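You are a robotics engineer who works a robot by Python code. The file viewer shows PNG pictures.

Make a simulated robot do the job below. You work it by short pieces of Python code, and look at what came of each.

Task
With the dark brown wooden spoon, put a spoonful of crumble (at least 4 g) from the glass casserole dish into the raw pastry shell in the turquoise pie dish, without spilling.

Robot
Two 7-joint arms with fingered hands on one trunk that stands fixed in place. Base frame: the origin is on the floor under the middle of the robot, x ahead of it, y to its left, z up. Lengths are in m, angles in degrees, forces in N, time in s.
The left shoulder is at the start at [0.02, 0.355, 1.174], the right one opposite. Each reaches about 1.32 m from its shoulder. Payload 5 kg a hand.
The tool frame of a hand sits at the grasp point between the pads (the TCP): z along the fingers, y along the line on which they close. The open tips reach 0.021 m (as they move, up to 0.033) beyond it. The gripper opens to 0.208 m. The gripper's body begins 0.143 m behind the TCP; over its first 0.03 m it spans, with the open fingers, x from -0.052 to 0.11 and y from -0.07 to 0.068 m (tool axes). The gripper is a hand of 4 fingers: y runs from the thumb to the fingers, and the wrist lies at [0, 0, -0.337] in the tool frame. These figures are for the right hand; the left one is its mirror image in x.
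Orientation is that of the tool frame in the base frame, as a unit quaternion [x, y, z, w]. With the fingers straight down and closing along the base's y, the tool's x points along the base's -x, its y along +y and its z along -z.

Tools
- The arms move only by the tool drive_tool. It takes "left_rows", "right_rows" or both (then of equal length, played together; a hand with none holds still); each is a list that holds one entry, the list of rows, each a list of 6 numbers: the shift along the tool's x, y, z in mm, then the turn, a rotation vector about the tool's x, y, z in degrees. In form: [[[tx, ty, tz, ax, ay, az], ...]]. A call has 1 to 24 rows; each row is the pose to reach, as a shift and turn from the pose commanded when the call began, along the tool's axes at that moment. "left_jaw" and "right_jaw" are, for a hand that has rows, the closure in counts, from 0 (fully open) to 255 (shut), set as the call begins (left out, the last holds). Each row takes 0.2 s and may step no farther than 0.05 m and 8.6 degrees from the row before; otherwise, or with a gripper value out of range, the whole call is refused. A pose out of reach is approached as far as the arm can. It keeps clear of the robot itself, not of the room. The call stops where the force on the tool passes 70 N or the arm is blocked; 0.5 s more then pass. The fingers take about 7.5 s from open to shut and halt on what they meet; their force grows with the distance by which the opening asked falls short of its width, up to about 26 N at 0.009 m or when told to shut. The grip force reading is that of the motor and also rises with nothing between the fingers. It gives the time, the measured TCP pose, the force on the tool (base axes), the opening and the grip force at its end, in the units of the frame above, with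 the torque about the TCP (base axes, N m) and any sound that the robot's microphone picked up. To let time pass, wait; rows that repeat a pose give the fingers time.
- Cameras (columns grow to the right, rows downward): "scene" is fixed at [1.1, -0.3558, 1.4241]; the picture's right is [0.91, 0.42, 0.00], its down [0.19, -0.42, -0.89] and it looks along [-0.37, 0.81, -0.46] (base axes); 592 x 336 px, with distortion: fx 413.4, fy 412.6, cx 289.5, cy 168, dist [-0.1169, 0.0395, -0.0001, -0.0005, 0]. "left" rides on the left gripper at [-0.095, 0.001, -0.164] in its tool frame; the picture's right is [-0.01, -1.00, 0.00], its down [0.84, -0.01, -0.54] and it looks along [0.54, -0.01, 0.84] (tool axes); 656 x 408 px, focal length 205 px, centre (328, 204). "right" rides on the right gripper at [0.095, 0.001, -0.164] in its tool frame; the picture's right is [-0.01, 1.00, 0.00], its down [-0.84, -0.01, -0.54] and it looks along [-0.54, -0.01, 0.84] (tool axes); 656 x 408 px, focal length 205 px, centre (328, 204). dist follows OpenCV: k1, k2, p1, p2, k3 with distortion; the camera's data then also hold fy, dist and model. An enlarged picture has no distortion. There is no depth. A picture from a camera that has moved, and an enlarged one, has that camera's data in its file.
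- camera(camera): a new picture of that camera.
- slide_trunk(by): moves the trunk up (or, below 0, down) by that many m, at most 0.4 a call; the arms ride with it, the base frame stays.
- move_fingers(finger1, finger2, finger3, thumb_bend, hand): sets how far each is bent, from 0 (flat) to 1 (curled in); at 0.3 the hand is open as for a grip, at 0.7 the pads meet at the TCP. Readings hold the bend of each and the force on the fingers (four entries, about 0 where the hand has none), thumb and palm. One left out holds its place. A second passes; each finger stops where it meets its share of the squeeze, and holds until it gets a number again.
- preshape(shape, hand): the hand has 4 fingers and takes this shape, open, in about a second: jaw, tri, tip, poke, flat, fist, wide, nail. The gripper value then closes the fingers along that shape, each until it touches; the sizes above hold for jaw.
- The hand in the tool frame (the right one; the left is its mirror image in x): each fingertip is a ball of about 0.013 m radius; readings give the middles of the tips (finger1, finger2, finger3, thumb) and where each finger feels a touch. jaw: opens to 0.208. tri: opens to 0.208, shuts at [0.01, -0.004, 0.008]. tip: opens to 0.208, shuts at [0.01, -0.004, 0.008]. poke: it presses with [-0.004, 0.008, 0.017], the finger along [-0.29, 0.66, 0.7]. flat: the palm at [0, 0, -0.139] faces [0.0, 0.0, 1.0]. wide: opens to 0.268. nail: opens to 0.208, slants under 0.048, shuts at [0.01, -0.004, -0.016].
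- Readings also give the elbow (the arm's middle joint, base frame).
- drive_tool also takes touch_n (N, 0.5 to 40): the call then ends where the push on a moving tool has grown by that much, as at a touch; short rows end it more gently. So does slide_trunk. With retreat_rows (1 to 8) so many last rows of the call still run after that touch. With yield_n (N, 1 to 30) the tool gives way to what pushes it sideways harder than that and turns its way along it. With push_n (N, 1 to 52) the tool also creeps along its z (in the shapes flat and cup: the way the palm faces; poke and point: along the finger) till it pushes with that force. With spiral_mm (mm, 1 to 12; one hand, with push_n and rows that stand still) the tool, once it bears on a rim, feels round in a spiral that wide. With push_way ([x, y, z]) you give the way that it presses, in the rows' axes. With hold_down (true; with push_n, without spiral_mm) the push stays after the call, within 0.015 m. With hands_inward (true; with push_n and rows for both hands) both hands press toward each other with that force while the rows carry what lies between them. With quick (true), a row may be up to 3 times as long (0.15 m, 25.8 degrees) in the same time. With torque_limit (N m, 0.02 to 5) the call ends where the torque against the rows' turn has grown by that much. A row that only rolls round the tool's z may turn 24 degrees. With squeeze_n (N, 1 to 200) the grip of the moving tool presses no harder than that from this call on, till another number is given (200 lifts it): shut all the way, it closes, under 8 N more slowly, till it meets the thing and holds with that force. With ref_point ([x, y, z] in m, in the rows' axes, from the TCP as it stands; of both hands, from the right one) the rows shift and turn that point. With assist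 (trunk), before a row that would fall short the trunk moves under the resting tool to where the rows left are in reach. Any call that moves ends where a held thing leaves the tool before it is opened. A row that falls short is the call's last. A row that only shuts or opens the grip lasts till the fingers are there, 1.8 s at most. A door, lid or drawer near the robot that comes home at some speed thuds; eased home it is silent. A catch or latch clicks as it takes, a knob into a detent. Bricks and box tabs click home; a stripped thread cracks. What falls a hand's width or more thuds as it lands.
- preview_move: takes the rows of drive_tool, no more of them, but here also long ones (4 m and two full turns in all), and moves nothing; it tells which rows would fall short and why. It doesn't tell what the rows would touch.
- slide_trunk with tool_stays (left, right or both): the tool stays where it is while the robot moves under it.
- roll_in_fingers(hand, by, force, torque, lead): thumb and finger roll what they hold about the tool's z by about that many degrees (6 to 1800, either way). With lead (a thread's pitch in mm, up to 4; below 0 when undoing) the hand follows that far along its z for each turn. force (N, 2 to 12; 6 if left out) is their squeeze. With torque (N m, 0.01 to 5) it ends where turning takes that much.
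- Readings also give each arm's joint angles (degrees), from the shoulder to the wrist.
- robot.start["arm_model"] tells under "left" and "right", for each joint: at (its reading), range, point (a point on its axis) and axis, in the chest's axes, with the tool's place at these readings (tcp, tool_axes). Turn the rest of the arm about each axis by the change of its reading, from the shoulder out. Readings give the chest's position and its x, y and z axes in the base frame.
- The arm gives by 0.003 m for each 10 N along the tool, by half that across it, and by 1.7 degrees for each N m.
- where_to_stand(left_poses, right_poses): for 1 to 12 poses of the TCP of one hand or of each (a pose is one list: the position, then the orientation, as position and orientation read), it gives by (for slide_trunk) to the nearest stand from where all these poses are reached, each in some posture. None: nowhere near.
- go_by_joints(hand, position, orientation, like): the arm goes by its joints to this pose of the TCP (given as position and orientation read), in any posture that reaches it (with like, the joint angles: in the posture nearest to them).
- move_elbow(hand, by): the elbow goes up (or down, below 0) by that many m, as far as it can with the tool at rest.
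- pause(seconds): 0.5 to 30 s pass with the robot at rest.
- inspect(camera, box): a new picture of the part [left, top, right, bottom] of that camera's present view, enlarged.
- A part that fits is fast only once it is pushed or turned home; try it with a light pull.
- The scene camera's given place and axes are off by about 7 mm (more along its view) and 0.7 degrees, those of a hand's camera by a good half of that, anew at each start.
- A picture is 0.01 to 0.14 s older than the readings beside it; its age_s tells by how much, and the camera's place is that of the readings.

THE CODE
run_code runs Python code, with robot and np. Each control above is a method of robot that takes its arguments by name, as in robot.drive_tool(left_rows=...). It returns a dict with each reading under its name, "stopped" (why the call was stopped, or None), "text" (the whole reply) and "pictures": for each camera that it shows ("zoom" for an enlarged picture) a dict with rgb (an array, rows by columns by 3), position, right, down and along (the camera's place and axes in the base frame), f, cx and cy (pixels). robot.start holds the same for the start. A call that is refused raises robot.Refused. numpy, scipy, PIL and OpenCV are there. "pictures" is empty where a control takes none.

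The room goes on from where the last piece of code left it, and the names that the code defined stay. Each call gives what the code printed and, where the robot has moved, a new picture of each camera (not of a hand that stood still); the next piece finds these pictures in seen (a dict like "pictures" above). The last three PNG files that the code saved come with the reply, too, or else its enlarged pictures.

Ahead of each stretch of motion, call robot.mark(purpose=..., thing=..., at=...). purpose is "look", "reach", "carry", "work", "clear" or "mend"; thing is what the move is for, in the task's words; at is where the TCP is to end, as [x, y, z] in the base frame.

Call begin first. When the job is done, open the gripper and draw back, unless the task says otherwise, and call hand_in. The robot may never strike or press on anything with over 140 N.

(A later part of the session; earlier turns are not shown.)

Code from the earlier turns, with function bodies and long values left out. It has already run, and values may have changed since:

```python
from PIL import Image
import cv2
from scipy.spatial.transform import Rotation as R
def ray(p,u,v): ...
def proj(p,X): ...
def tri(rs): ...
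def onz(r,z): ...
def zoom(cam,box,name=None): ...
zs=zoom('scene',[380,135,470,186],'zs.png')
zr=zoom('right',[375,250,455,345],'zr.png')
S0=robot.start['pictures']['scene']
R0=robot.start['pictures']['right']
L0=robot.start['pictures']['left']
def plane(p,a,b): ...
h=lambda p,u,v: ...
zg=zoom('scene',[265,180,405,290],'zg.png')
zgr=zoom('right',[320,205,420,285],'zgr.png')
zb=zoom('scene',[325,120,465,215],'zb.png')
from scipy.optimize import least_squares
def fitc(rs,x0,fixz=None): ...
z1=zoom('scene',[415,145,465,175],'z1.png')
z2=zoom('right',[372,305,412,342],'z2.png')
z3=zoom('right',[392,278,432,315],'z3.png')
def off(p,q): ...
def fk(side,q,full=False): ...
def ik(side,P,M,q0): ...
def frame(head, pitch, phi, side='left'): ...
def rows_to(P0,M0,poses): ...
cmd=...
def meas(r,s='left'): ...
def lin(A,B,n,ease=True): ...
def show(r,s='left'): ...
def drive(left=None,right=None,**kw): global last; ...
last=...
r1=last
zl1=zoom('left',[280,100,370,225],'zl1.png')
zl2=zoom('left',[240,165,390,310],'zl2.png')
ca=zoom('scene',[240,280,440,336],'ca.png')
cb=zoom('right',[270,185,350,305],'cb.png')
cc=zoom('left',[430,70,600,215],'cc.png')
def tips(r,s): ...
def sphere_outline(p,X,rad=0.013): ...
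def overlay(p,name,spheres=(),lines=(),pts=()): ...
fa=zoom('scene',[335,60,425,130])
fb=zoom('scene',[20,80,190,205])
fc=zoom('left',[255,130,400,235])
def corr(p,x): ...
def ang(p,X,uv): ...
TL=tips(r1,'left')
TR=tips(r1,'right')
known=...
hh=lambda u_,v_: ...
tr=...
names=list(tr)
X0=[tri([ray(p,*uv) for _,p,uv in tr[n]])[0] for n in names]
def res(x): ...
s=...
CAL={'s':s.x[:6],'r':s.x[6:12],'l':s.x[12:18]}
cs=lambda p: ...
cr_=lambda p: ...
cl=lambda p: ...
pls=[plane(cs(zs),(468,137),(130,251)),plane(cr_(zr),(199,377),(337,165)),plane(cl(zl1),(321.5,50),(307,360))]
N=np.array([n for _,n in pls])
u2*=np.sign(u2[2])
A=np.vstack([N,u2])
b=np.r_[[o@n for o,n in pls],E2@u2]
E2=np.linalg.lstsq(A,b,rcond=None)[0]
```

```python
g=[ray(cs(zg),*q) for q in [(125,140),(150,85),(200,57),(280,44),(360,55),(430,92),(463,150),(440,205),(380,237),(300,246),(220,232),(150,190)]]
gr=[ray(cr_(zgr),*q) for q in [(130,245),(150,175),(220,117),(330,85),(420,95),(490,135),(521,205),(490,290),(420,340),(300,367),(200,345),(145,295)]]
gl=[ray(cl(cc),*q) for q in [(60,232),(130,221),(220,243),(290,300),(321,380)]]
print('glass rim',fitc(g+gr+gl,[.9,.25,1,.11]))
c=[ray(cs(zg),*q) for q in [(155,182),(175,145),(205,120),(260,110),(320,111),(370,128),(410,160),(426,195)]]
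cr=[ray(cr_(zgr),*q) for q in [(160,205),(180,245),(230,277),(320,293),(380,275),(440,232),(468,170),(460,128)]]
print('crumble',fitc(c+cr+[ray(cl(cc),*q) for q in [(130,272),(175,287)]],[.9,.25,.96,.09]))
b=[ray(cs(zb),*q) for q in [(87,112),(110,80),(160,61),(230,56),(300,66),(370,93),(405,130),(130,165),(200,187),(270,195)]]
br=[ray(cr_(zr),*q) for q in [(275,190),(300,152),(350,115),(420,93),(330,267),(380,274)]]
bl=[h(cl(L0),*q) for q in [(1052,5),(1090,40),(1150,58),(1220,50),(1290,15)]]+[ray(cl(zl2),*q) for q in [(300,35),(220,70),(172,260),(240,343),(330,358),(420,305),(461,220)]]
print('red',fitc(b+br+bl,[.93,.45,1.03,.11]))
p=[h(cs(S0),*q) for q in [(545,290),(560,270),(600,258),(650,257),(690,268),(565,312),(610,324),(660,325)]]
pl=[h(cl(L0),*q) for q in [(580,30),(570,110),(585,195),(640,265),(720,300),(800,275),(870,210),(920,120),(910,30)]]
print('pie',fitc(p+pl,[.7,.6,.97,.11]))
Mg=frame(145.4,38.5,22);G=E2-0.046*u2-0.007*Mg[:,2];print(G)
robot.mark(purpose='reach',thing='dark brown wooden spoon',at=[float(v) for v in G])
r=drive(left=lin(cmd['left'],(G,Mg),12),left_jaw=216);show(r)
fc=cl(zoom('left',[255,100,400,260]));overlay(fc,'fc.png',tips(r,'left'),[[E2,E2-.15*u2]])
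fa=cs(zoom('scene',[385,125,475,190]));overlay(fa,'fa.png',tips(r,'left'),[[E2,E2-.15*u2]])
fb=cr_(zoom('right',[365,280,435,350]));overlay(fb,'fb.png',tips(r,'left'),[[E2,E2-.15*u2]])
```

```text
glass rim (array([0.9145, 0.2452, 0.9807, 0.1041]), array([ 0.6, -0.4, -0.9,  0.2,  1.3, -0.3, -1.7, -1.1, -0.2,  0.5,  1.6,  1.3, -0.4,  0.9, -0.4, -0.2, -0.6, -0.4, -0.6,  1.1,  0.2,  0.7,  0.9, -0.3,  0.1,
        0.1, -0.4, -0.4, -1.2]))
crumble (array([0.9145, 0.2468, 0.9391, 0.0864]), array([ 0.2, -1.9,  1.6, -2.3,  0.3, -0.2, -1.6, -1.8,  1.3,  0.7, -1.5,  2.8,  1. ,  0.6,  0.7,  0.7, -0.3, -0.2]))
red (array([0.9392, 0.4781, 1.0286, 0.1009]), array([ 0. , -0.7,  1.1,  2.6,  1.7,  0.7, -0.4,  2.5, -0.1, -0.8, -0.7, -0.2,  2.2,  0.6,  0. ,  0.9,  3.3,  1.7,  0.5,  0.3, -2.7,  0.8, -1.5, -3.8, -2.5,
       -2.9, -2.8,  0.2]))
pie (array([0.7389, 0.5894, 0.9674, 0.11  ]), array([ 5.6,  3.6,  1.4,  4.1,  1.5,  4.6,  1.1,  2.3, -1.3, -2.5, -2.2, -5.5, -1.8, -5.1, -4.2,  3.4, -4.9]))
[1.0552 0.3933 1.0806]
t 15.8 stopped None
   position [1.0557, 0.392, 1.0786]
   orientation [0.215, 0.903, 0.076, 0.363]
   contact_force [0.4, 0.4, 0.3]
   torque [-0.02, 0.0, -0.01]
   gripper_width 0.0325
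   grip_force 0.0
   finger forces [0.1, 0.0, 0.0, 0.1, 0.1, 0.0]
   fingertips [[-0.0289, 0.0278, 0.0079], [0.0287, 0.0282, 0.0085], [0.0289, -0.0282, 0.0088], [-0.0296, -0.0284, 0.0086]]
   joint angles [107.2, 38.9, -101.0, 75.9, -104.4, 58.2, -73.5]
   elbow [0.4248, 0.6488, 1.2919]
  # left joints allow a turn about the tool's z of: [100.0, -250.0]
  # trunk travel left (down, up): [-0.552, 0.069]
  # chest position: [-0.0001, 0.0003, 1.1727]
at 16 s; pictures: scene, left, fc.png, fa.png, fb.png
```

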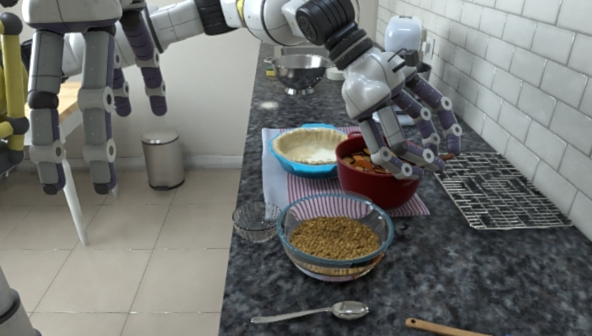

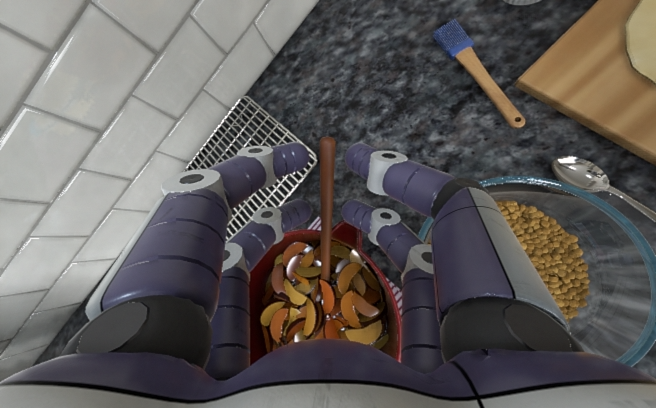

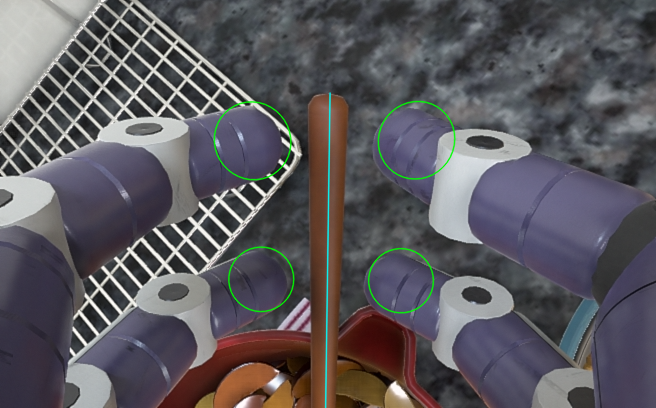

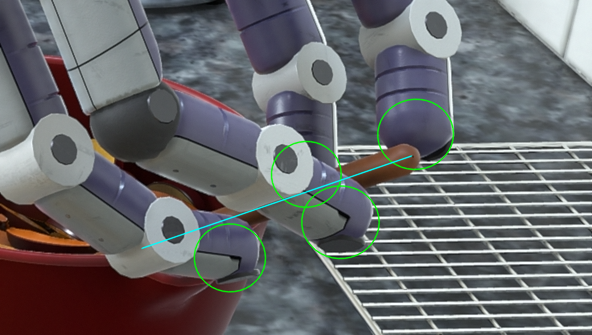

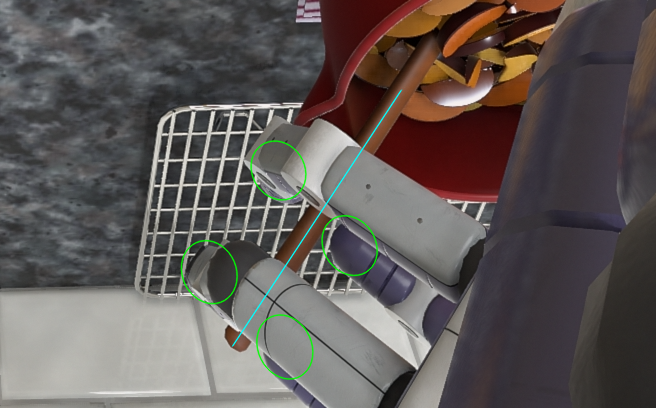

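```python
P,M=meas(last);print(M.T@(E2-P),M.T@u2)
S_before=seen['scene']
Gc=cmd['left'][0]-0.0015*Mg[:,2]
r=drive(left=[(Gc,Mg)]*3,left_jaw=255);show(r);print(r['text'])
fc=cl(zoom('left',[255,100,400,260]));overlay(fc,'fc.png',tips(r,'left'),[[E2,E2-.15*u2]])
fa=cs(zoom('scene',[385,125,475,190]));overlay(fa,'fa.png',tips(r,'left'),[[E2,E2-.15*u2]])
```

```text
[-0.0464  0.0016  0.0052] [-1.     -0.0002  0.0014]
t 16.9 stopped None
   position [1.0548, 0.3929, 1.0808]
   orientation [0.215, 0.903, 0.076, 0.363]
   contact_force [-0.4, 0.9, 1.0]
   torque [0.01, 0.0, -0.03]
   gripper_width 0.0096
   grip_force 8.7
   finger forces [1.5, 1.6, 1.8, 0.0, 1.2, 0.0]
   fingertips [[-0.0292, 0.0183, 0.0088], [0.0291, 0.0193, 0.0088], [0.029, -0.0173, 0.0096], [-0.0293, -0.0179, 0.0083]]
   joint angles [107.3, 39.0, -101.0, 76.1, -104.4, 58.3, -73.4]
   elbow [0.4248, 0.6488, 1.2919]
  # left_mean force: [-0.43, -0.31, 0.29]
  # left_touch: [[-0.0287, 0.0064, 0.011], [0.0296, 0.0077, 0.0124], [0.029, -0.0072, 0.0093], [-0.0291, -0.0073, 0.0101]]
  # right_mean force: [0.01, -0.18, -0.34]
  # left joints allow a turn about the tool's z of: [100.0, -250.0]
  # trunk travel left (down, up): [-0.552, 0.069]
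  # chest position: [-0.0002, 0.0003, 1.1727]
time: 16.9
left_position: [1.0548, 0.3929, 1.0808]
left_orientation: [0.215, 0.903, 0.076, 0.363]
left_contact_force: [-0.4, 0.9, 1.0]
left_mean force: [-0.43, -0.31, 0.29]
left_torque: [0.01, 0.0, -0.03]
left_gripper_width: 0.0096
left_grip_force: 8.7
left_shape: jaw
left_bend: [0.68, 0.68, 0.68, 0.68]
left_finger forces: [1.5, 1.6, 1.8, 0.0, 1.2, 0.0]
left_fingertips: [[-0.0292, 0.0183, 0.0088], [0.0291, 0.0193, 0.0088], [0.029, -0.0173, 0.0096], [-0.0293, -0.0179, 0.0083]]
left_touch: [[-0.0287, 0.0064, 0.011], [0.0296, 0.0077, 0.0124], [0.029, -0.0072, 0.0093], [-0.0291, -0.0073, 0.0101]]
left_joint angles: [107.3, 39.0, -101.0, 76.1, -104.4, 58.3, -73.4]
left_elbow: [0.4248, 0.6488, 1.2919]
right_position: [0.6754, -0.0001, 1.2171]
right_orientation: [-0.222, 0.975, 0.0, 0.0]
right_contact_force: [-0.4, 0.4, -0.1]
right_mean force: [0.01, -0.18, -0.34]
right_torque: [0.0, -0.02, 0.01]
right_gripper_width: 0.208
right_grip_force: 0.1
right_shape: jaw
right_bend: [0.3, 0.3, 0.3, 0.3]
right_finger forces: [0.0, 0.0, 0.1, 0.0, 0.1, 0.0]
right_fingertips: [[0.0289, 0.1158, 0.0083], [-0.0289, 0.1159, 0.0097], [-0.0288, -0.1157, 0.0094], [0.0293, -0.118, 0.0077]]
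right_joint angles: [128.7, 8.4, -103.5, 72.1, -51.8, 95.8, 125.3]
right_elbow: [0.4267, -0.3928, 1.4817]
left joints allow a turn about the tool's z of: [100.0, -250.0]
trunk travel left (down, up): [-0.552, 0.069]
chest position: [-0.0002, 0.0003, 1.1727]
chest axes: [[1.0, 0.0, -0.0015], [0.0, 1.0, 0.0], [0.0015, 0.0, 1.0]]
at 17 s; pictures: scene, left, fc.png, fa.png
```

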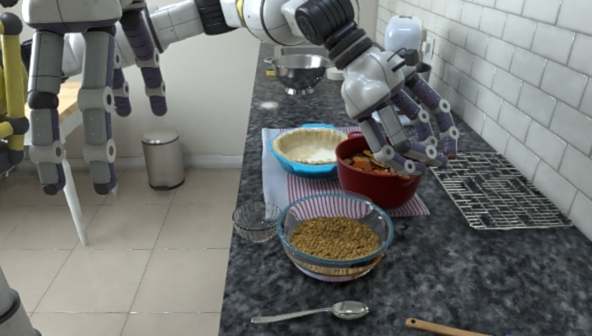

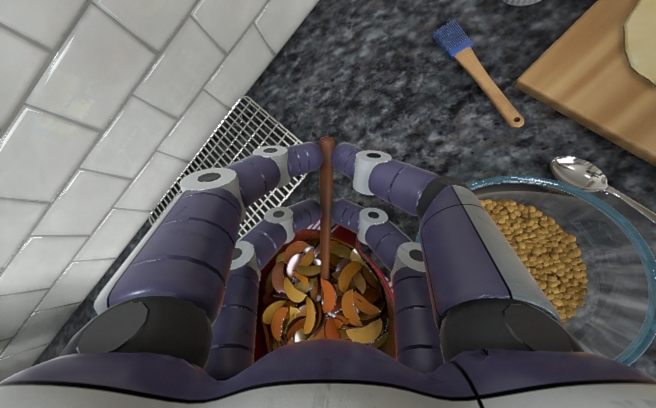

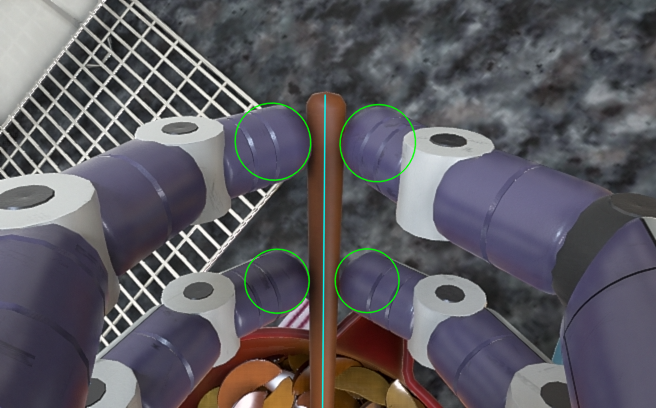

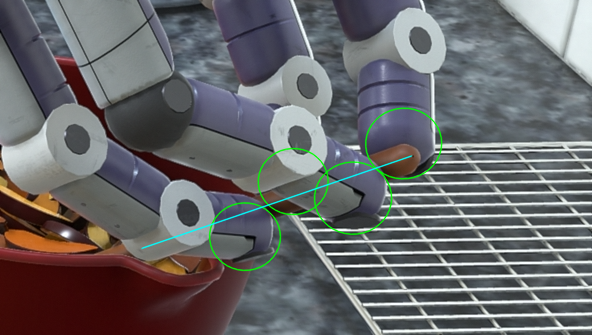

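```python
r=robot.pause(seconds=0.5);last=r;show(r)
```

```text
t 21.2 stopped None
   position [1.0548, 0.3928, 1.0806]
   orientation [0.215, 0.903, 0.076, 0.363]
   contact_force [-0.4, 0.9, 0.4]
   torque [-0.01, 0.03, 0.0]
   gripper_width 0.0098
   grip_force 25.9
   finger forces [21.4, 21.8, 22.9, 0.0, 21.9, 0.0]
   fingertips [[-0.0291, 0.0157, 0.0079], [0.029, 0.0167, 0.0076], [0.0284, -0.016, 0.0077], [-0.029, -0.0165, 0.0075]]
   joint angles [107.3, 38.9, -101.0, 76.1, -104.5, 58.4, -73.3]
   elbow [0.4248, 0.6488, 1.2919]
  # left_mean force: [-0.04, -0.11, -0.14]
  # left_touch: [[-0.0296, 0.0074, 0.0102], [0.0296, 0.0063, 0.0095], [0.0289, -0.0069, 0.0082], [-0.0293, -0.0058, 0.0081]]
  # right_mean force: [-0.02, -0.01, -0.18]
  # trunk travel left (down, up): [-0.552, 0.069]
  # chest position: [-0.0001, 0.0003, 1.1726]
at 21 s; pictures: scene
```

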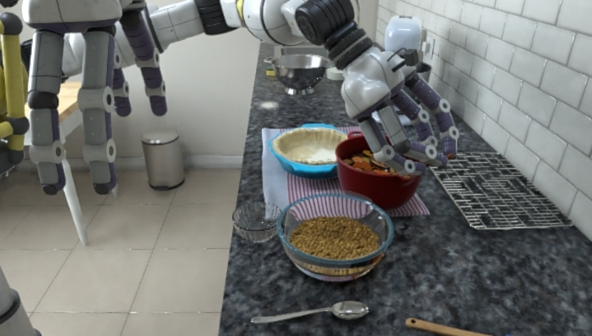

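```python
from scipy.interpolate import PchipInterpolator,CubicSpline
HT=np.array([0.214,0,0.008])
def sp(H,head,pitch,phi,ht=None):
    M=frame(head,pitch,phi);return (np.array(H)-M@(HT if ht is None else ht),M)
def keypath(keys,ns,ht=None):
    t=np.r_[0,np.cumsum(ns)];f=PchipInterpolator(t,np.array(keys,float),axis=0)
    return [sp(v[:3],*v[3:],ht=ht) for v in f(np.arange(1,t[-1]+1))]
def check(poses,side='left',every=4):
    q=np.array(last[side+'_joint angles']);prev=cmd[side];ms=0;ma=0
    for i,(P,M) in enumerate(poses):
        ms=max(ms,np.linalg.norm(P-prev[0]));ma=max(ma,np.degrees(R.from_matrix(prev[1].T@M).magnitude()));prev=(P,M)
        if i%every==every-1 or i==len(poses)-1:
            q,e1,e2=ik(side,P,M,q);print(i,P.round(3),q.round(0),round(e1,1),round(e2,1),'wr',fk(side,q,True)[2][5].round(2))
    print('max step',round(ms,4),round(ma,2))
H0=cmd['left'][0]+cmd['left'][1]@HT;print(H0);GRASP=cmd['left']
K0=[*H0,145.4,38.5,22];K1=[.942,.474,.972,145.4,47,22];K2=[.950,.469,1.005,145.4,57,22]
ps=keypath([K0,K1,K2],[8,8]);check(ps)
robot.mark(purpose='carry',thing='dark brown wooden spoon',at=[float(v) for v in ps[-1][0]])
r=drive(left=ps,touch_n=8);show(r)
zoom('left',[240,215,420,350],'a.png');zoom('scene',[330,100,450,185],'b.png');
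```

```text
[0.9218 0.4883 0.9427]
3 [1.058 0.391 1.107] [ 108.   40. -100.   78. -106.   56.  -71.] 0.0 0.0 wr [0.81 0.41 1.34]
7 [1.056 0.392 1.134] [ 108.   43.  -99.   80. -108.   54.  -69.] 0.0 0.0 wr [0.8  0.42 1.35]
11 [1.05  0.396 1.161] [ 109.   45.  -98.   84. -110.   51.  -65.] 0.0 0.0 wr [0.78 0.43 1.35]
15 [1.039 0.404 1.189] [ 109.   49.  -97.   88. -114.   48.  -62.] 0.0 0.0 wr [0.75 0.45 1.36]
max step 0.0079 1.33
t 26.7 stopped None
   position [1.0385, 0.4045, 1.1873]
   orientation [0.172, 0.85, 0.021, 0.497]
   contact_force [0.5, -1.1, -0.9]
   torque [-0.14, -0.18, -0.01]
   gripper_width 0.0098
   grip_force 25.6
   finger forces [23.9, 20.3, 23.0, 0.0, 23.7, 0.0]
   fingertips [[-0.0291, 0.0157, 0.0079], [0.0289, 0.0162, 0.008], [0.0284, -0.016, 0.0077], [-0.029, -0.0165, 0.0075]]
   joint angles [108.7, 48.8, -96.7, 87.6, -113.7, 47.8, -61.9]
   elbow [0.3691, 0.7172, 1.2864]
  # left_touch: [[-0.0288, 0.0065, 0.0099], [0.0299, 0.0068, 0.0105], [0.0303, -0.0069, 0.009], [-0.0286, -0.0062, 0.0082]]
  # left joints allow a turn about the tool's z of: [120.0, -280.0]
  # trunk travel left (down, up): [-0.552, 0.069]
  # chest position: [-0.0, 0.0004, 1.1744]
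at 27 s; pictures: scene, left, a.png, b.png
```

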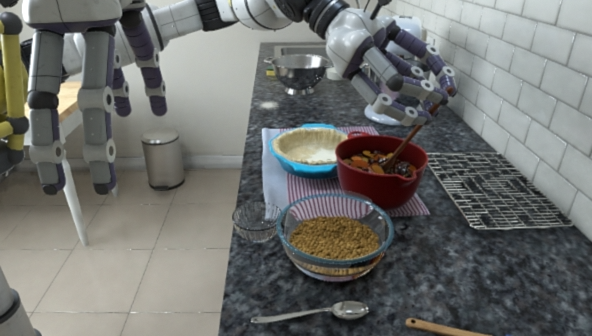

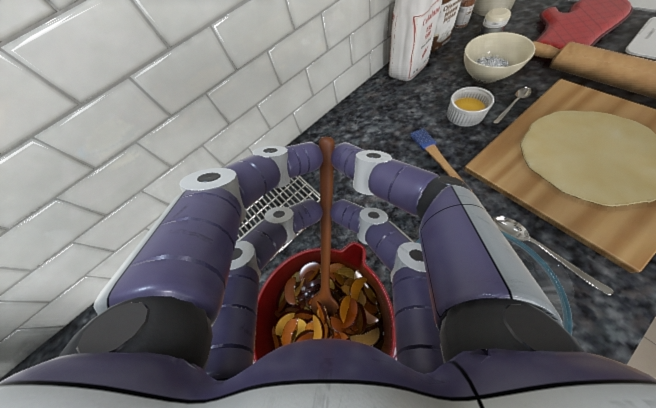

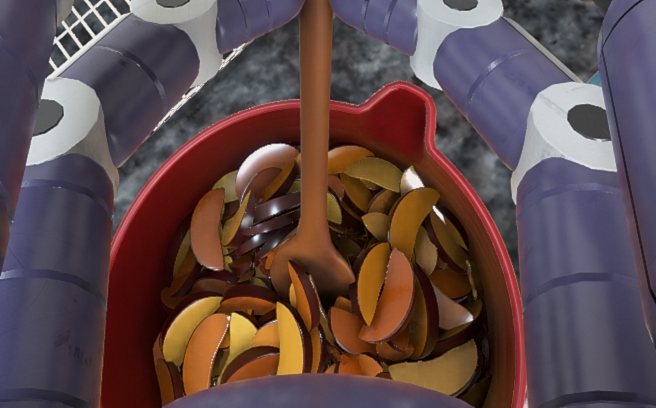

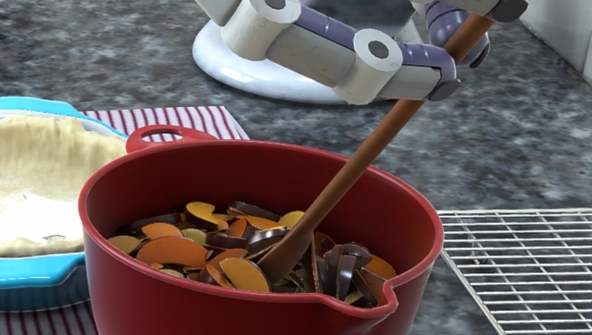

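```python
K3=[.958,.463,1.04,145.4,64,22];K4=[.957,.461,1.085,145.4,64,22]
ps=keypath([K2,K3,K4],[6,6]);check(ps)
robot.mark(purpose='carry',thing='dark brown wooden spoon',at=[float(v) for v in ps[-1][0]])
r=drive(left=ps);show(r);rA=r
ha=zoom('left',[285,275,370,345],'a.png');hb=zoom('scene',[350,95,440,175],'b.png')
c_=proj(cr_(R0),np.array(K4[:3]));print(c_)
hc=zoom('right',[c_[0]-35,c_[1]-25,c_[0]+35,c_[1]+35],'c.png')
```

```text
3 [1.03  0.41  1.221] [ 109.   52.  -95.   91. -118.   45.  -57.] 0.0 0.0 wr [0.73 0.46 1.36]
7 [1.028 0.41  1.249] [ 110.   52.  -94.   90. -116.   45.  -58.] 0.0 0.0 wr [0.73 0.47 1.39]
11 [1.027 0.409 1.281] [ 112.   51.  -94.   89. -114.   47.  -60.] 0.0 0.0 wr [0.72 0.46 1.42]
max step 0.009 1.73
t 30.4 stopped None
   position [1.0278, 0.4093, 1.2814]
   orientation [0.152, 0.825, 0.0, 0.544]
   contact_force [-0.5, 0.4, -0.5]
   torque [-0.01, 0.01, 0.04]
   gripper_width 0.0098
   grip_force 25.6
   finger forces [22.6, 21.6, 22.4, 0.0, 23.5, 0.1]
   fingertips [[-0.0291, 0.0157, 0.0079], [0.0292, 0.0167, 0.0082], [0.0284, -0.016, 0.0077], [-0.029, -0.0165, 0.0075]]
   joint angles [112.6, 50.4, -94.9, 88.4, -113.1, 46.3, -60.2]
   elbow [0.3476, 0.7241, 1.3027]
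  # left_touch: [[-0.0292, 0.0066, 0.0099], [0.0304, 0.0068, 0.0094], [0.0303, -0.0073, 0.0077], [-0.0296, -0.0065, 0.0091]]
  # left joints allow a turn about the tool's z of: [130.0, -280.0]
  # trunk travel left (down, up): [-0.552, 0.069]
  # chest position: [-0.0003, -0.0, 1.1731]
[437.7474 315.5145]
at 30 s; pictures: scene, left, a.png, b.png, c.png
```

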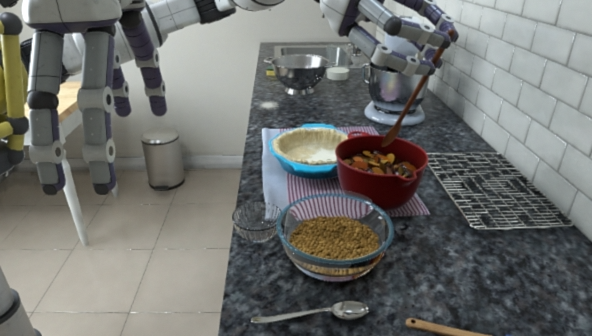

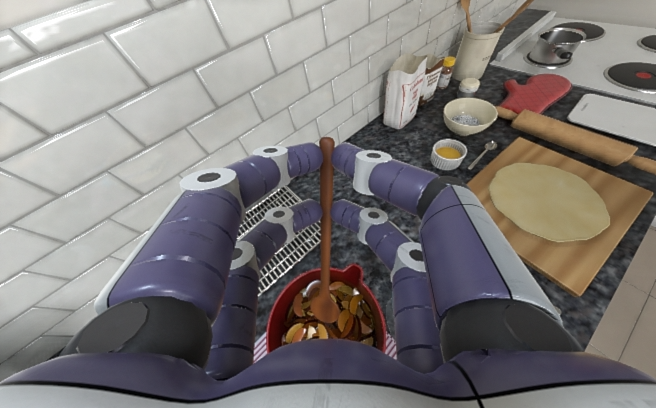

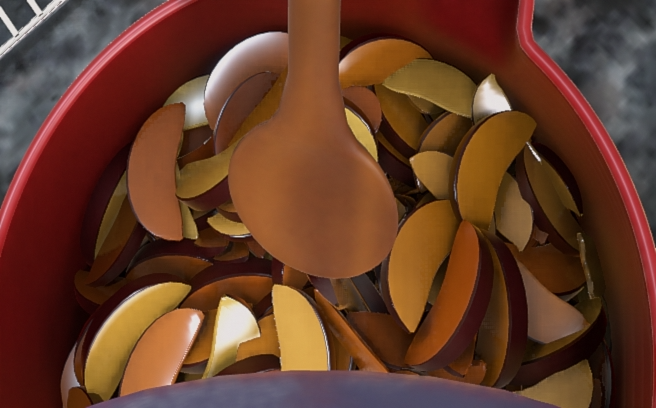

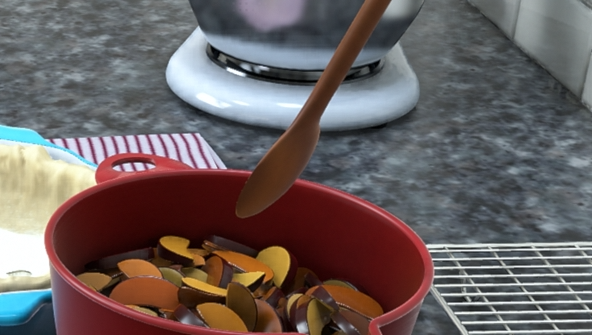

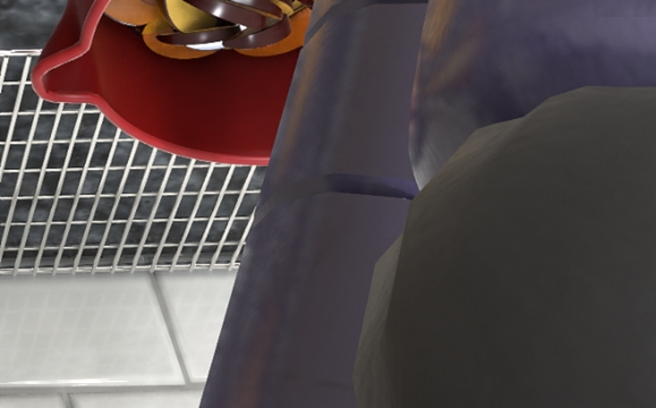

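```python
k=cl(zoom('left',[430,0,560,90],'a.png'))
print(onz(ray(cl(seen['left']),468,78),.91))
hb2=zoom('scene',[372,112,412,152],'b.png')
P,M=meas(rA)
X,e=tri([ray(cl(ha),318,276),ray(cs(hb),240,215)]);print(M.T@(X-P),e)
```

```text
[ 1.672  -0.3139  0.91  ]
[ 0.2504 -0.0024  0.0085] [0.0031312258450804107, 0.0031312258450805113]
at 30 s; pictures: a.png, b.png
```

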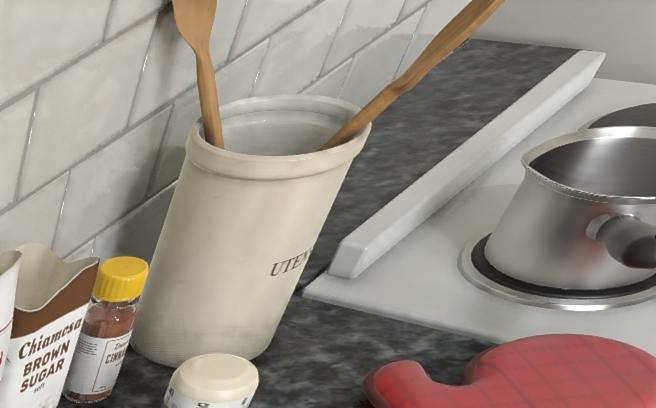

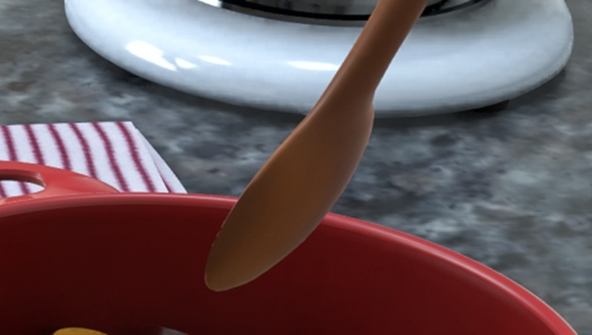

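```python
def totool(r,rr):
    P,M=meas(r);o,d=rr;return M.T@(o-P),M.T@d
oa=[totool(rA,ray(cl(ha),*q)) for q in [(245,134),(232,152),(228,178),(235,208),(252,237),(280,262),(310,275),(340,278),(370,268),(390,250),(398,220),(392,190),(378,165)]]
ob=[totool(rA,ray(cs(hb2),*q)) for q in [(290,133),(262,168),(235,205),(215,240),(205,272),(212,289),(230,289),(265,271),(300,243),(335,202),(360,163),(373,125)]]
def rim(x,n=360):
    t=np.linspace(0,2*np.pi,n);Rm=R.from_euler('XY',[x[5],x[6]],degrees=True).as_matrix()
    return x[:3]+(Rm@np.stack([x[3]*np.cos(t),x[4]*np.sin(t),0*t])).T
def rd(pts,rr):
    o,d=rr;v=pts-o;v=v-np.outer(v@d,d);a=v[:-1];b=v[1:]-a;t=np.clip(-(a*b).sum(1)/(b*b).sum(1),0,1);return np.linalg.norm(a+b*t[:,None],axis=1).min()
for r0 in (-25,25):
    s=least_squares(lambda x:[rd(rim(x),rr)*1000 for rr in oa+ob],[.215,0,.008,.035,.023,r0,0],x_scale=[.001]*5+[1,1]);print(s.x,s.cost,s.fun.round(1))
print(frame(0,0,22).T@np.array([0,0,-1.]))
```

```text
[  0.1851  -0.0023   0.0121   0.0618   0.0236 -30.1304   7.5261] 80.41937802492386 [1.7 1.5 2.9 2.5 0.4 3.1 5.5 2.7 1.4 3.6 2.6 1.1 6.  0.8 0.2 1.4 2.1 2.3 1.6 0.6 1.2 1.7 1.  0.6 3.7]
[ 0.2132  0.0009  0.0102  0.0376  0.0233 16.3787 -2.0741] 5.694240956306179 [0.1 0.  0.  0.1 0.3 0.2 0.2 0.8 1.6 1.1 0.4 0.2 0.5 0.  0.2 0.3 1.  1.6 1.  0.4 0.4 0.4 0.5 0.4 0.8]
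[ 0.     -0.3746  0.9272]
at 30 s; pictures: none, as the robot has not moved
```

```python
HEAD=s.x.copy();TIP=np.array([.2505,.001,.011])
C=np.array([.9145,.2455,0]);HD=85;hv=np.array([np.cos(np.radians(HD)),np.sin(np.radians(HD)),0]);PH=20
def kc(rr,z,pit,ph=None): return [*(C+rr*hv+[0,0,z]),HD,pit,PH if ph is None else ph]
T0=cmd['left'][0]+cmd['left'][1]@TIP
keys=[[*T0,145.4,64,22],[.935,.37,1.068,122,60,21],[.915,.235,1.04,93,54,20],kc(-.05,.968,52)]
ps=keypath(keys,[8,8,8],TIP);check(ps)
MR=R.from_euler('z',22,degrees=True).as_matrix()@cmd['right'][1]
pr=lin(cmd['right'],(np.array([.56,-.19,1.17]),MR),16);pr+= [pr[-1]]*8;check(pr,'right',8)
print(robot.preview_move(left_rows=[rows_to(*cmd['left'],ps)],right_rows=[rows_to(*cmd['right'],pr)])['text'])
```

```text
3 [1.014 0.344 1.291] [ 111.   49.  -91.   87. -100.   44.  -76.] 0.0 0.0 wr [0.73 0.46 1.44]
7 [0.993 0.268 1.29 ] [108.  46. -86.  84. -86.  46. -94.] 0.0 0.0 wr [0.75 0.44 1.45]
11 [0.955 0.17  1.274] [ 104.   41.  -80.   80.  -73.   52. -113.] 0.0 0.0 wr [0.77 0.39 1.45]
15 [0.918 0.096 1.249] [ 101.   36.  -77.   78.  -67.   57. -125.] 0.0 0.0 wr [0.79 0.35 1.43]
19 [0.9   0.064 1.216] [  99.   34.  -76.   78.  -65.   58. -130.] 0.0 0.0 wr [0.8  0.32 1.41]
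23 [0.893 0.05  1.172] [  96.   34.  -77.   79.  -65.   57. -132.] 0.0 0.0 wr [0.8  0.31 1.37]
max step 0.0287 4.53
7 [ 0.618 -0.095  1.194] [ 130.   22. -102.   91.  -54.   94.  119.] 0.0 0.0 wr [ 0.62 -0.1   1.53]
15 [ 0.56 -0.19  1.17] [ 130.   35. -101.  105.  -55.   94.  111.] 0.0 0.0 wr [ 0.56 -0.19  1.51]
23 [ 0.56 -0.19  1.17] [ 130.   35. -101.  105.  -55.   94.  111.] 0.0 0.0 wr [ 0.56 -0.19  1.51]
max step 0.0212 2.05
every row is in reach
left fingertips at the last pose, as now bent (base frame): [[0.909, 0.029, 1.192], [0.913, 0.065, 1.147], [0.881, 0.059, 1.14], [0.878, 0.024, 1.186]]
right fingertips at the last pose, as now bent (base frame): [[0.455, -0.134, 1.161], [0.494, -0.091, 1.161], [0.665, -0.247, 1.161], [0.627, -0.291, 1.162]]
at 30 s; pictures: scene
```

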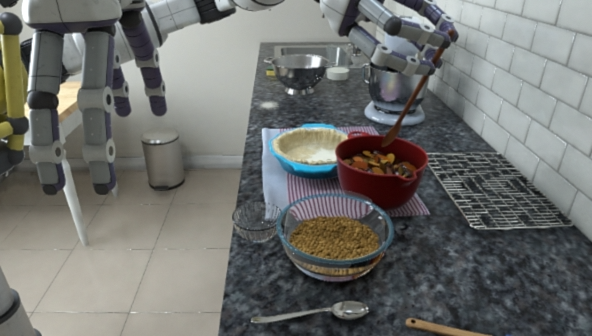

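```python
robot.mark(purpose='carry',thing='dark brown wooden spoon',at=[float(v) for v in ps[-1][0]])
r=drive(left=ps,right=pr);show(r);rB=r
def zoomat(cam,X,w,name=None,hgt=None):
    f={'scene':cs,'left':cl,'right':cr_}[cam]
    p=f(robot.camera(camera=cam)['pictures'][cam]);c=proj(p,np.array(X));H_,W_=p['rgb'].shape[:2];hh_=hgt or w*H_/W_
    return f(zoom(cam,[float(max(0,c[0]-w/2)),float(max(0,c[1]-hh_/2)),float(min(W_,c[0]+w/2)),float(min(H_,c[1]+hh_/2))],name))
def headW(r): P,M=meas(r);return P+M@HEAD[:3]
def rimW(r,x=None): P,M=meas(r);return P+(M@rim(HEAD if x is None else x,60).T).T
va=zoomat('scene',headW(r),100);vb=zoomat('right',headW(r),60);vc=zoomat('left',headW(r),140)
for p,n in ((va,'a.png'),(vb,'b.png'),(vc,'c.png')): overlay(p,n,pts=rimW(r)[::5])
```

```text
t 35.6 stopped None
   position [0.8936, 0.0496, 1.1688]
   orientation [0.603, 0.652, -0.214, 0.407]
   contact_force [-0.1, 1.1, -0.3]
   torque [-0.05, 0.02, 0.0]
   gripper_width 0.0098
   grip_force 25.6
   finger forces [22.6, 21.5, 22.4, 0.1, 23.6, 0.0]
   fingertips [[-0.0291, 0.0157, 0.0079], [0.0293, 0.0164, 0.0076], [0.0284, -0.016, 0.0077], [-0.029, -0.0165, 0.0075]]
   joint angles [96.9, 33.7, -78.6, 78.6, -63.1, 56.2, -133.8]
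   elbow [0.4587, 0.6067, 1.232]
  # left_touch: [[-0.0289, 0.0073, 0.0103], [0.0296, 0.0073, 0.0099], [0.0297, -0.0069, 0.0078], [-0.0289, -0.0054, 0.0083]]
  # left joints allow a turn about the tool's z of: [40.0, -350.0]
  # right joints allow a turn about the tool's z of: [90.0, -290.0]
  # trunk travel left (down, up): [-0.552, 0.069]
  # chest position: [0.0002, 0.0004, 1.1741]
at 36 s; pictures: scene, right, left, a.png, b.png, c.png
```

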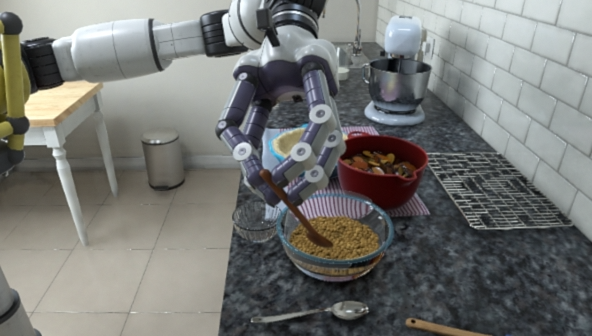

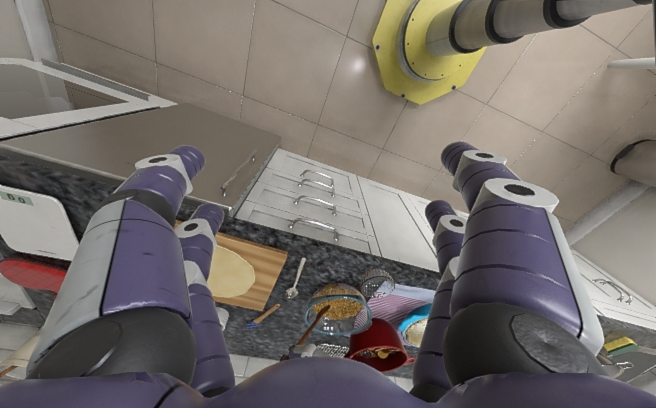

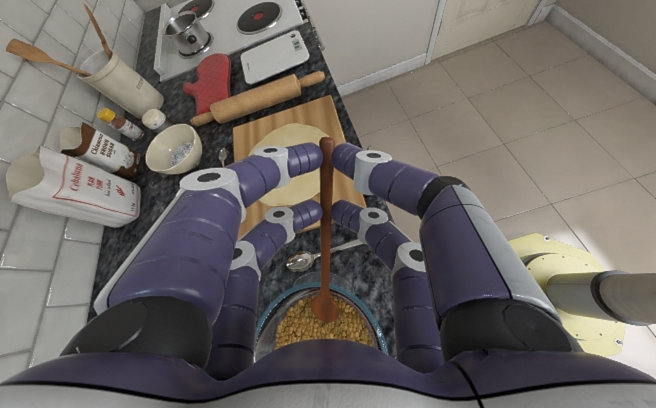

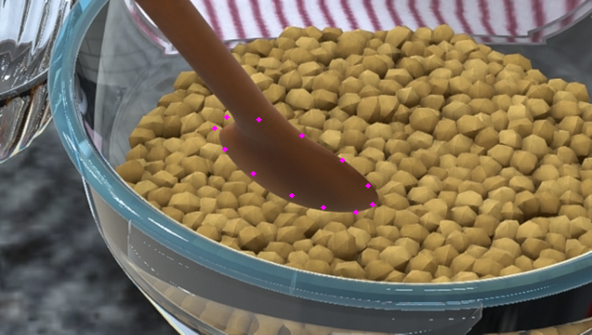

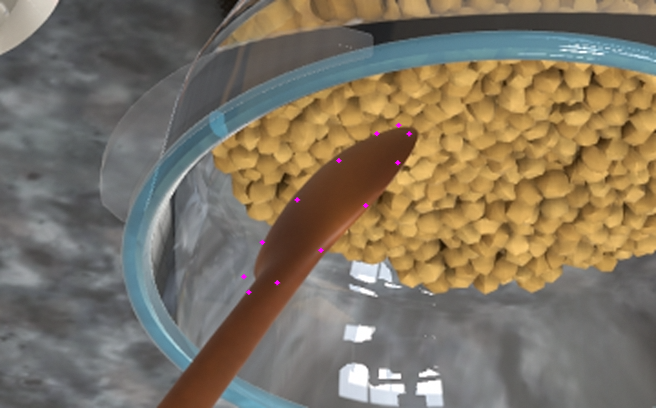

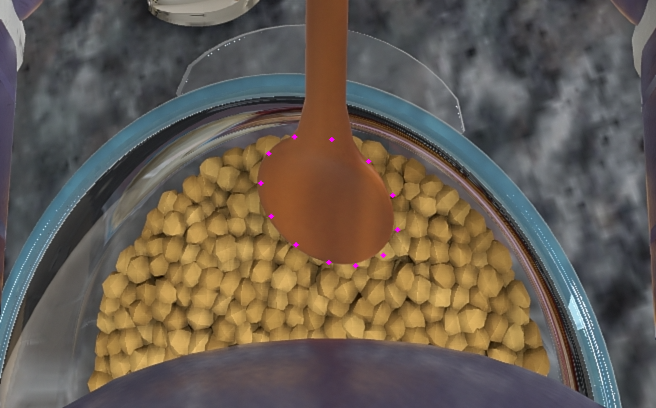

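```python
from scipy.spatial import ConvexHull
def shell(x):
    t=np.linspace(0,2*np.pi,60);Rm=R.from_euler('XY',[x[5],x[6]],degrees=True).as_matrix();o=[]
    for a in np.linspace(0,1,8):
        o.append(np.stack([x[3]*a*np.cos(t),x[4]*a*np.sin(t),0*t+x[7]*(1-a*a)+0.0015]).T)
    o.append(np.stack([x[3]*np.cos(t),x[4]*np.sin(t),0*t]).T)
    return x[:3]+np.vstack(o)@Rm.T
views=[(rA,cl(ha),[(245,134),(232,152),(228,178),(235,208),(252,237),(280,262),(310,275),(340,278),(370,268),(390,250),(398,220),(392,190),(378,165)]),
(rA,cs(hb2),[(290,133),(262,168),(235,205),(215,240),(205,272),(212,289),(230,289),(265,271),(300,243),(335,202),(360,163),(373,125)]),
(rB,va,[(220,138),(228,157),(252,181),(290,201),(325,210),(358,212),(380,202),(374,185),(350,164),(325,149)]),
(rB,vb,[(255,268),(262,243),(280,213),(305,186),(340,158),(378,136),(405,127),(417,135),(408,163),(385,195),(355,226)])]
def sres(x):
    o=[]
    for i,(r_,p,ob_) in enumerate(views):
        P,M=meas(r_);d=np.zeros(3) if i==0 else x[8+3*(i-1):11+3*(i-1)]
        W=P+d+shell(x)@M.T;uv=proj(p,W);eq=ConvexHull(uv).equations
        sc=((W.mean(0)-p['position'])@p['along'])/p['f']*1000
        o+=list((np.array(ob_)@eq[:,:2].T+eq[:,2]).max(1)*sc/0.3)
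    return np.r_[o,x[8:]/0.002]
s=least_squares(sres,np.r_[HEAD,.007,np.zeros(9)],x_scale=[.001]*5+[1,1]+[.001]*10,diff_step=None);print(s.x,s.cost)
HEAD2=s.x[:8].copy()
```

```text
[ 0.2152  0.0013  0.0115  0.0351  0.0232 15.456  -0.7164  0.0075 -0.0026 -0.0005  0.0004  0.0008  0.0005  0.0017 -0.0028  0.0019  0.0027] 32.87947163360468
at 36 s; pictures: none, as the robot has not moved
```

```python
PH=16.5;HEAD=HEAD2[:7].copy();HEAD[0]=.2145
def clear(P,M):
    W=P+shell(HEAD2)@M.T;rr=np.linalg.norm(W[:,:2]-C[:2],axis=1)
    wall=(np.interp(W[:,2],[.916,.922,.939,.98,.99],[.068,.078,.087,.100,.2])-rr).min()
    t=np.linspace(0,2*np.pi,360);ring=lambda R_,z:np.stack([C[0]+R_*np.cos(t),C[1]+R_*np.sin(t),0*t+z],1)
    Hn=P+np.stack([np.linspace(-.046,.18,120),np.zeros(120),np.full(120,.009)],1)@M.T
    rg=ring(.104,.981);dh=np.linalg.norm(Hn[:,None]-rg[None],axis=2).min()-.0055-.004
    F=P+np.array([[.029,y*sg,z] for sg in(1,-1) for y,z in((.016,.008),(.045,-.012))])@M.T
    rg2=np.vstack([rg,ring(.114,.98),ring(.124,.98)]);df=np.linalg.norm(F[:,None]-rg2[None],axis=2).min()-.018-.004
    return np.round(np.array([W[:,2].min(),wall,dh,df])*1000,0)
kA=[kc(-.05,.968,52,20),kc(-.042,.942,49),kc(-.025,.925,44),kc(.015,.923,35),kc(.052,.926,26.5)]
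kB=[kA[-1],kc(.073,.937,20),kc(.080,.96,12),kc(.074,.992,4),kc(.058,1.02,0)]
pa=keypath(kA,[5,5,7,7],TIP);pb=keypath(kB,[6,6,6,6],TIP)
check(pa+pb,every=6)
for i,p_ in enumerate(pa+pb):
    if i%2:print(i,clear(*p_))
```

```text
5 [0.893 0.048 1.131] [  96.   32.  -80.   76.  -63.   60. -136.] 0.0 0.0 wr [0.82 0.3  1.35]
11 [0.893 0.051 1.098] [  98.   30.  -83.   76.  -67.   62. -135.] 0.0 0.0 wr [0.82 0.27 1.34]
17 [0.895 0.064 1.071] [ 100.   29.  -87.   76.  -71.   65. -134.] 0.0 0.0 wr [0.81 0.25 1.34]
23 [0.896 0.079 1.047] [ 102.   28.  -90.   76.  -74.   67. -133.] 0.0 0.0 wr [0.81 0.23 1.34]
29 [0.897 0.088 1.032] [ 104.   26.  -93.   76.  -77.   70. -132.] 0.0 0.0 wr [0.81 0.21 1.34]
35 [0.896 0.084 1.022] [ 106.   22.  -96.   74.  -80.   74. -130.] 0.0 0.0 wr [0.81 0.16 1.34]
41 [0.895 0.071 1.02 ] [ 108.   16.  -99.   72.  -83.   78. -129.] 0.0 0.0 wr [0.8  0.1  1.34]
47 [0.894 0.054 1.03 ] [ 109.   12. -100.   69.  -83.   81. -129.] 0.0 0.0 wr [0.8  0.06 1.35]
max step 0.0071 1.47
1 [955.  21.  24. 139.]
3 [945.  17.  16. 127.]
5 [936.  16.  11. 116.]
7 [928.  17.   8. 104.]
9 [923.  21.   7.  94.]
11 [922.  28.   9.  85.]
13 [922.  37.  11.  75.]
15 [921.  46.  12.  65.]
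17 [921.  55.  13.  55.]
19 [922.  48.  13.  45.]
21 [923.  38.  13.  36.]
23 [924.  28.  13.  27.]
25 [926.  21.  13.  21.]
27 [930.  15.  12.  16.]
29 [935.  13.  11.  12.]
31 [941.  12.  10.   8.]
33 [948.  12.  10.   7.]
35 [956.  14.  10.   6.]
37 [965.  18.  10.   7.]
39 [975.  23.  12.   9.]
41 [985.  99.  16.  13.]
43 [994. 130.  20.  18.]
45 [1002.  136.   25.   25.]
47 [1011.  142.   31.   33.]
at 36 s; pictures: none, as the robot has not moved
```

```python
robot.mark(purpose='work',thing='crumble in the glass casserole dish',at=[float(v) for v in pa[-1][0]])
r=drive(left=pa,touch_n=4);show(r)
P,M=meas(r);T=P+M@TIP;print('tip r,z,pitch',(T-C)@hv,T[2],np.degrees(np.arcsin(-M[2,0])))
va=zoomat('scene',C+[0,0,.95],150,'a.png');vc=zoomat('left',headW(r),140,'c.png')
```

```text
t 41.5 stopped None
   position [0.8952, 0.0786, 1.0471]
   orientation [0.688, 0.674, -0.072, 0.257]
   contact_force [0.1, -0.4, 0.0]
   torque [-0.21, 0.03, -0.05]
   gripper_width 0.0109
   grip_force 26.1
   finger forces [24.5, 20.3, 21.8, 0.1, 24.5, 0.0]
   fingertips [[-0.0291, 0.0157, 0.0079], [0.0293, 0.0164, 0.0076], [0.0284, -0.016, 0.0077], [-0.029, -0.0165, 0.0075]]
   joint angles [102.2, 27.6, -90.9, 76.0, -73.8, 66.9, -133.2]
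   elbow [0.4773, 0.5576, 1.2689]
  # left_touch: [[-0.0293, 0.0072, 0.0096], [0.0304, 0.007, 0.0095], [0.0301, -0.0069, 0.0096], [-0.0291, -0.0057, 0.0079]]
  # left joints allow a turn about the tool's z of: [40.0, -330.0]
  # trunk travel left (down, up): [-0.552, 0.069]
  # chest position: [-0.0, 0.0006, 1.1737]
tip r,z,pitch 0.05167462369103055 0.9261978902801513 26.488589953853083
at 42 s; pictures: scene, left, a.png, c.png
```

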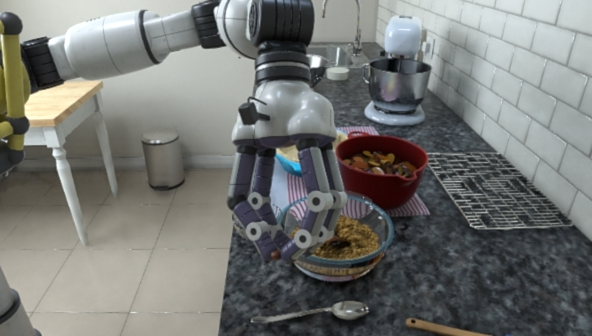

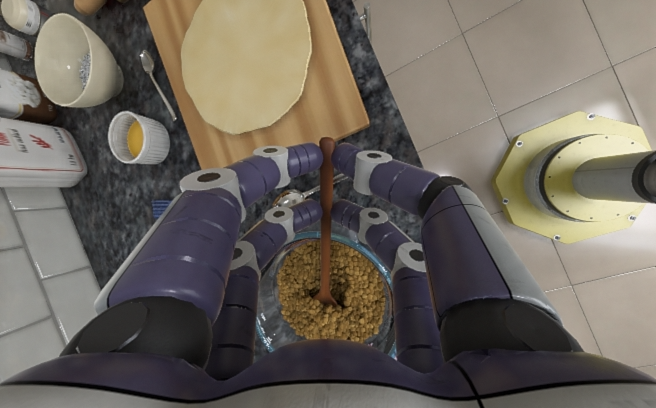

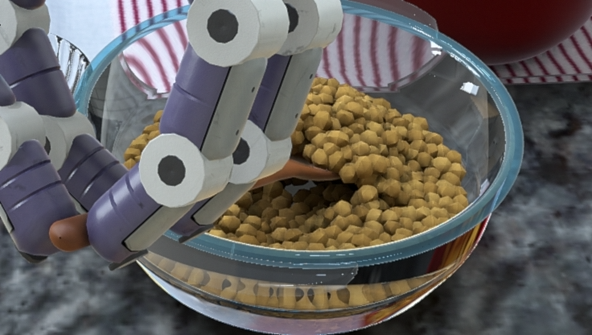

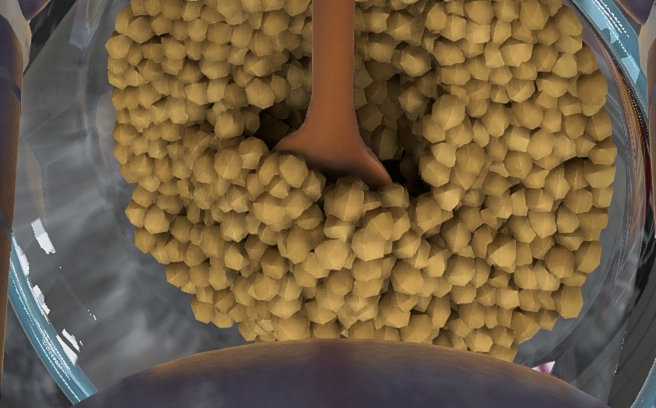

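```python
kB=[kA[-1],kc(.070,.937,21),kc(.076,.96,13.5),kc(.070,.992,5.5),kc(.050,1.02,0)]
pb=keypath(kB,[6,6,6,6],TIP);print(np.min([clear(*p_) for p_ in pb],0))
robot.mark(purpose='work',thing='crumble in the glass casserole dish',at=[float(v) for v in pb[-1][0]])
r=drive(left=pb,touch_n=5);show(r);rC=r
P,M=meas(r);T=P+M@TIP;print('tip r,z,pitch',(T-C)@hv,T[2],np.degrees(np.arcsin(-M[2,0])))
va=zoomat('scene',headW(r),90,'a.png');vb=zoomat('right',headW(r),60,'b.png');vc=zoomat('left',headW(r),100,'c.png')
```

```text
[925.  16.  13.  12.]
t 47.8 stopped None
   position [0.8932, 0.0452, 1.0296]
   orientation [0.732, 0.667, 0.096, 0.104]
   contact_force [-0.6, -0.9, -0.5]
   torque [-0.04, 0.02, 0.02]
   gripper_width 0.0108
   grip_force 25.8
   finger forces [23.1, 20.6, 22.1, 0.0, 23.5, 0.0]
   fingertips [[-0.0291, 0.0157, 0.0079], [0.0293, 0.0164, 0.0076], [0.0284, -0.016, 0.0077], [-0.029, -0.0165, 0.0075]]
   joint angles [108.9, 11.4, -100.2, 68.1, -83.2, 80.8, -129.2]
   elbow [0.5013, 0.4197, 1.3314]
  # left_touch: [[-0.0292, 0.0065, 0.0095], [0.0308, 0.0071, 0.0106], [0.0294, -0.0069, 0.0079], [-0.0293, -0.0057, 0.0079]]
  # left joints allow a turn about the tool's z of: [40.0, -310.0]
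  # trunk travel left (down, up): [-0.552, 0.069]
  # chest position: [0.0001, 0.0002, 1.1737]
tip r,z,pitch 0.0490988382897027 1.0197730540747143 -0.10351370800063217
at 48 s; pictures: scene, left, a.png, b.png, c.png
```

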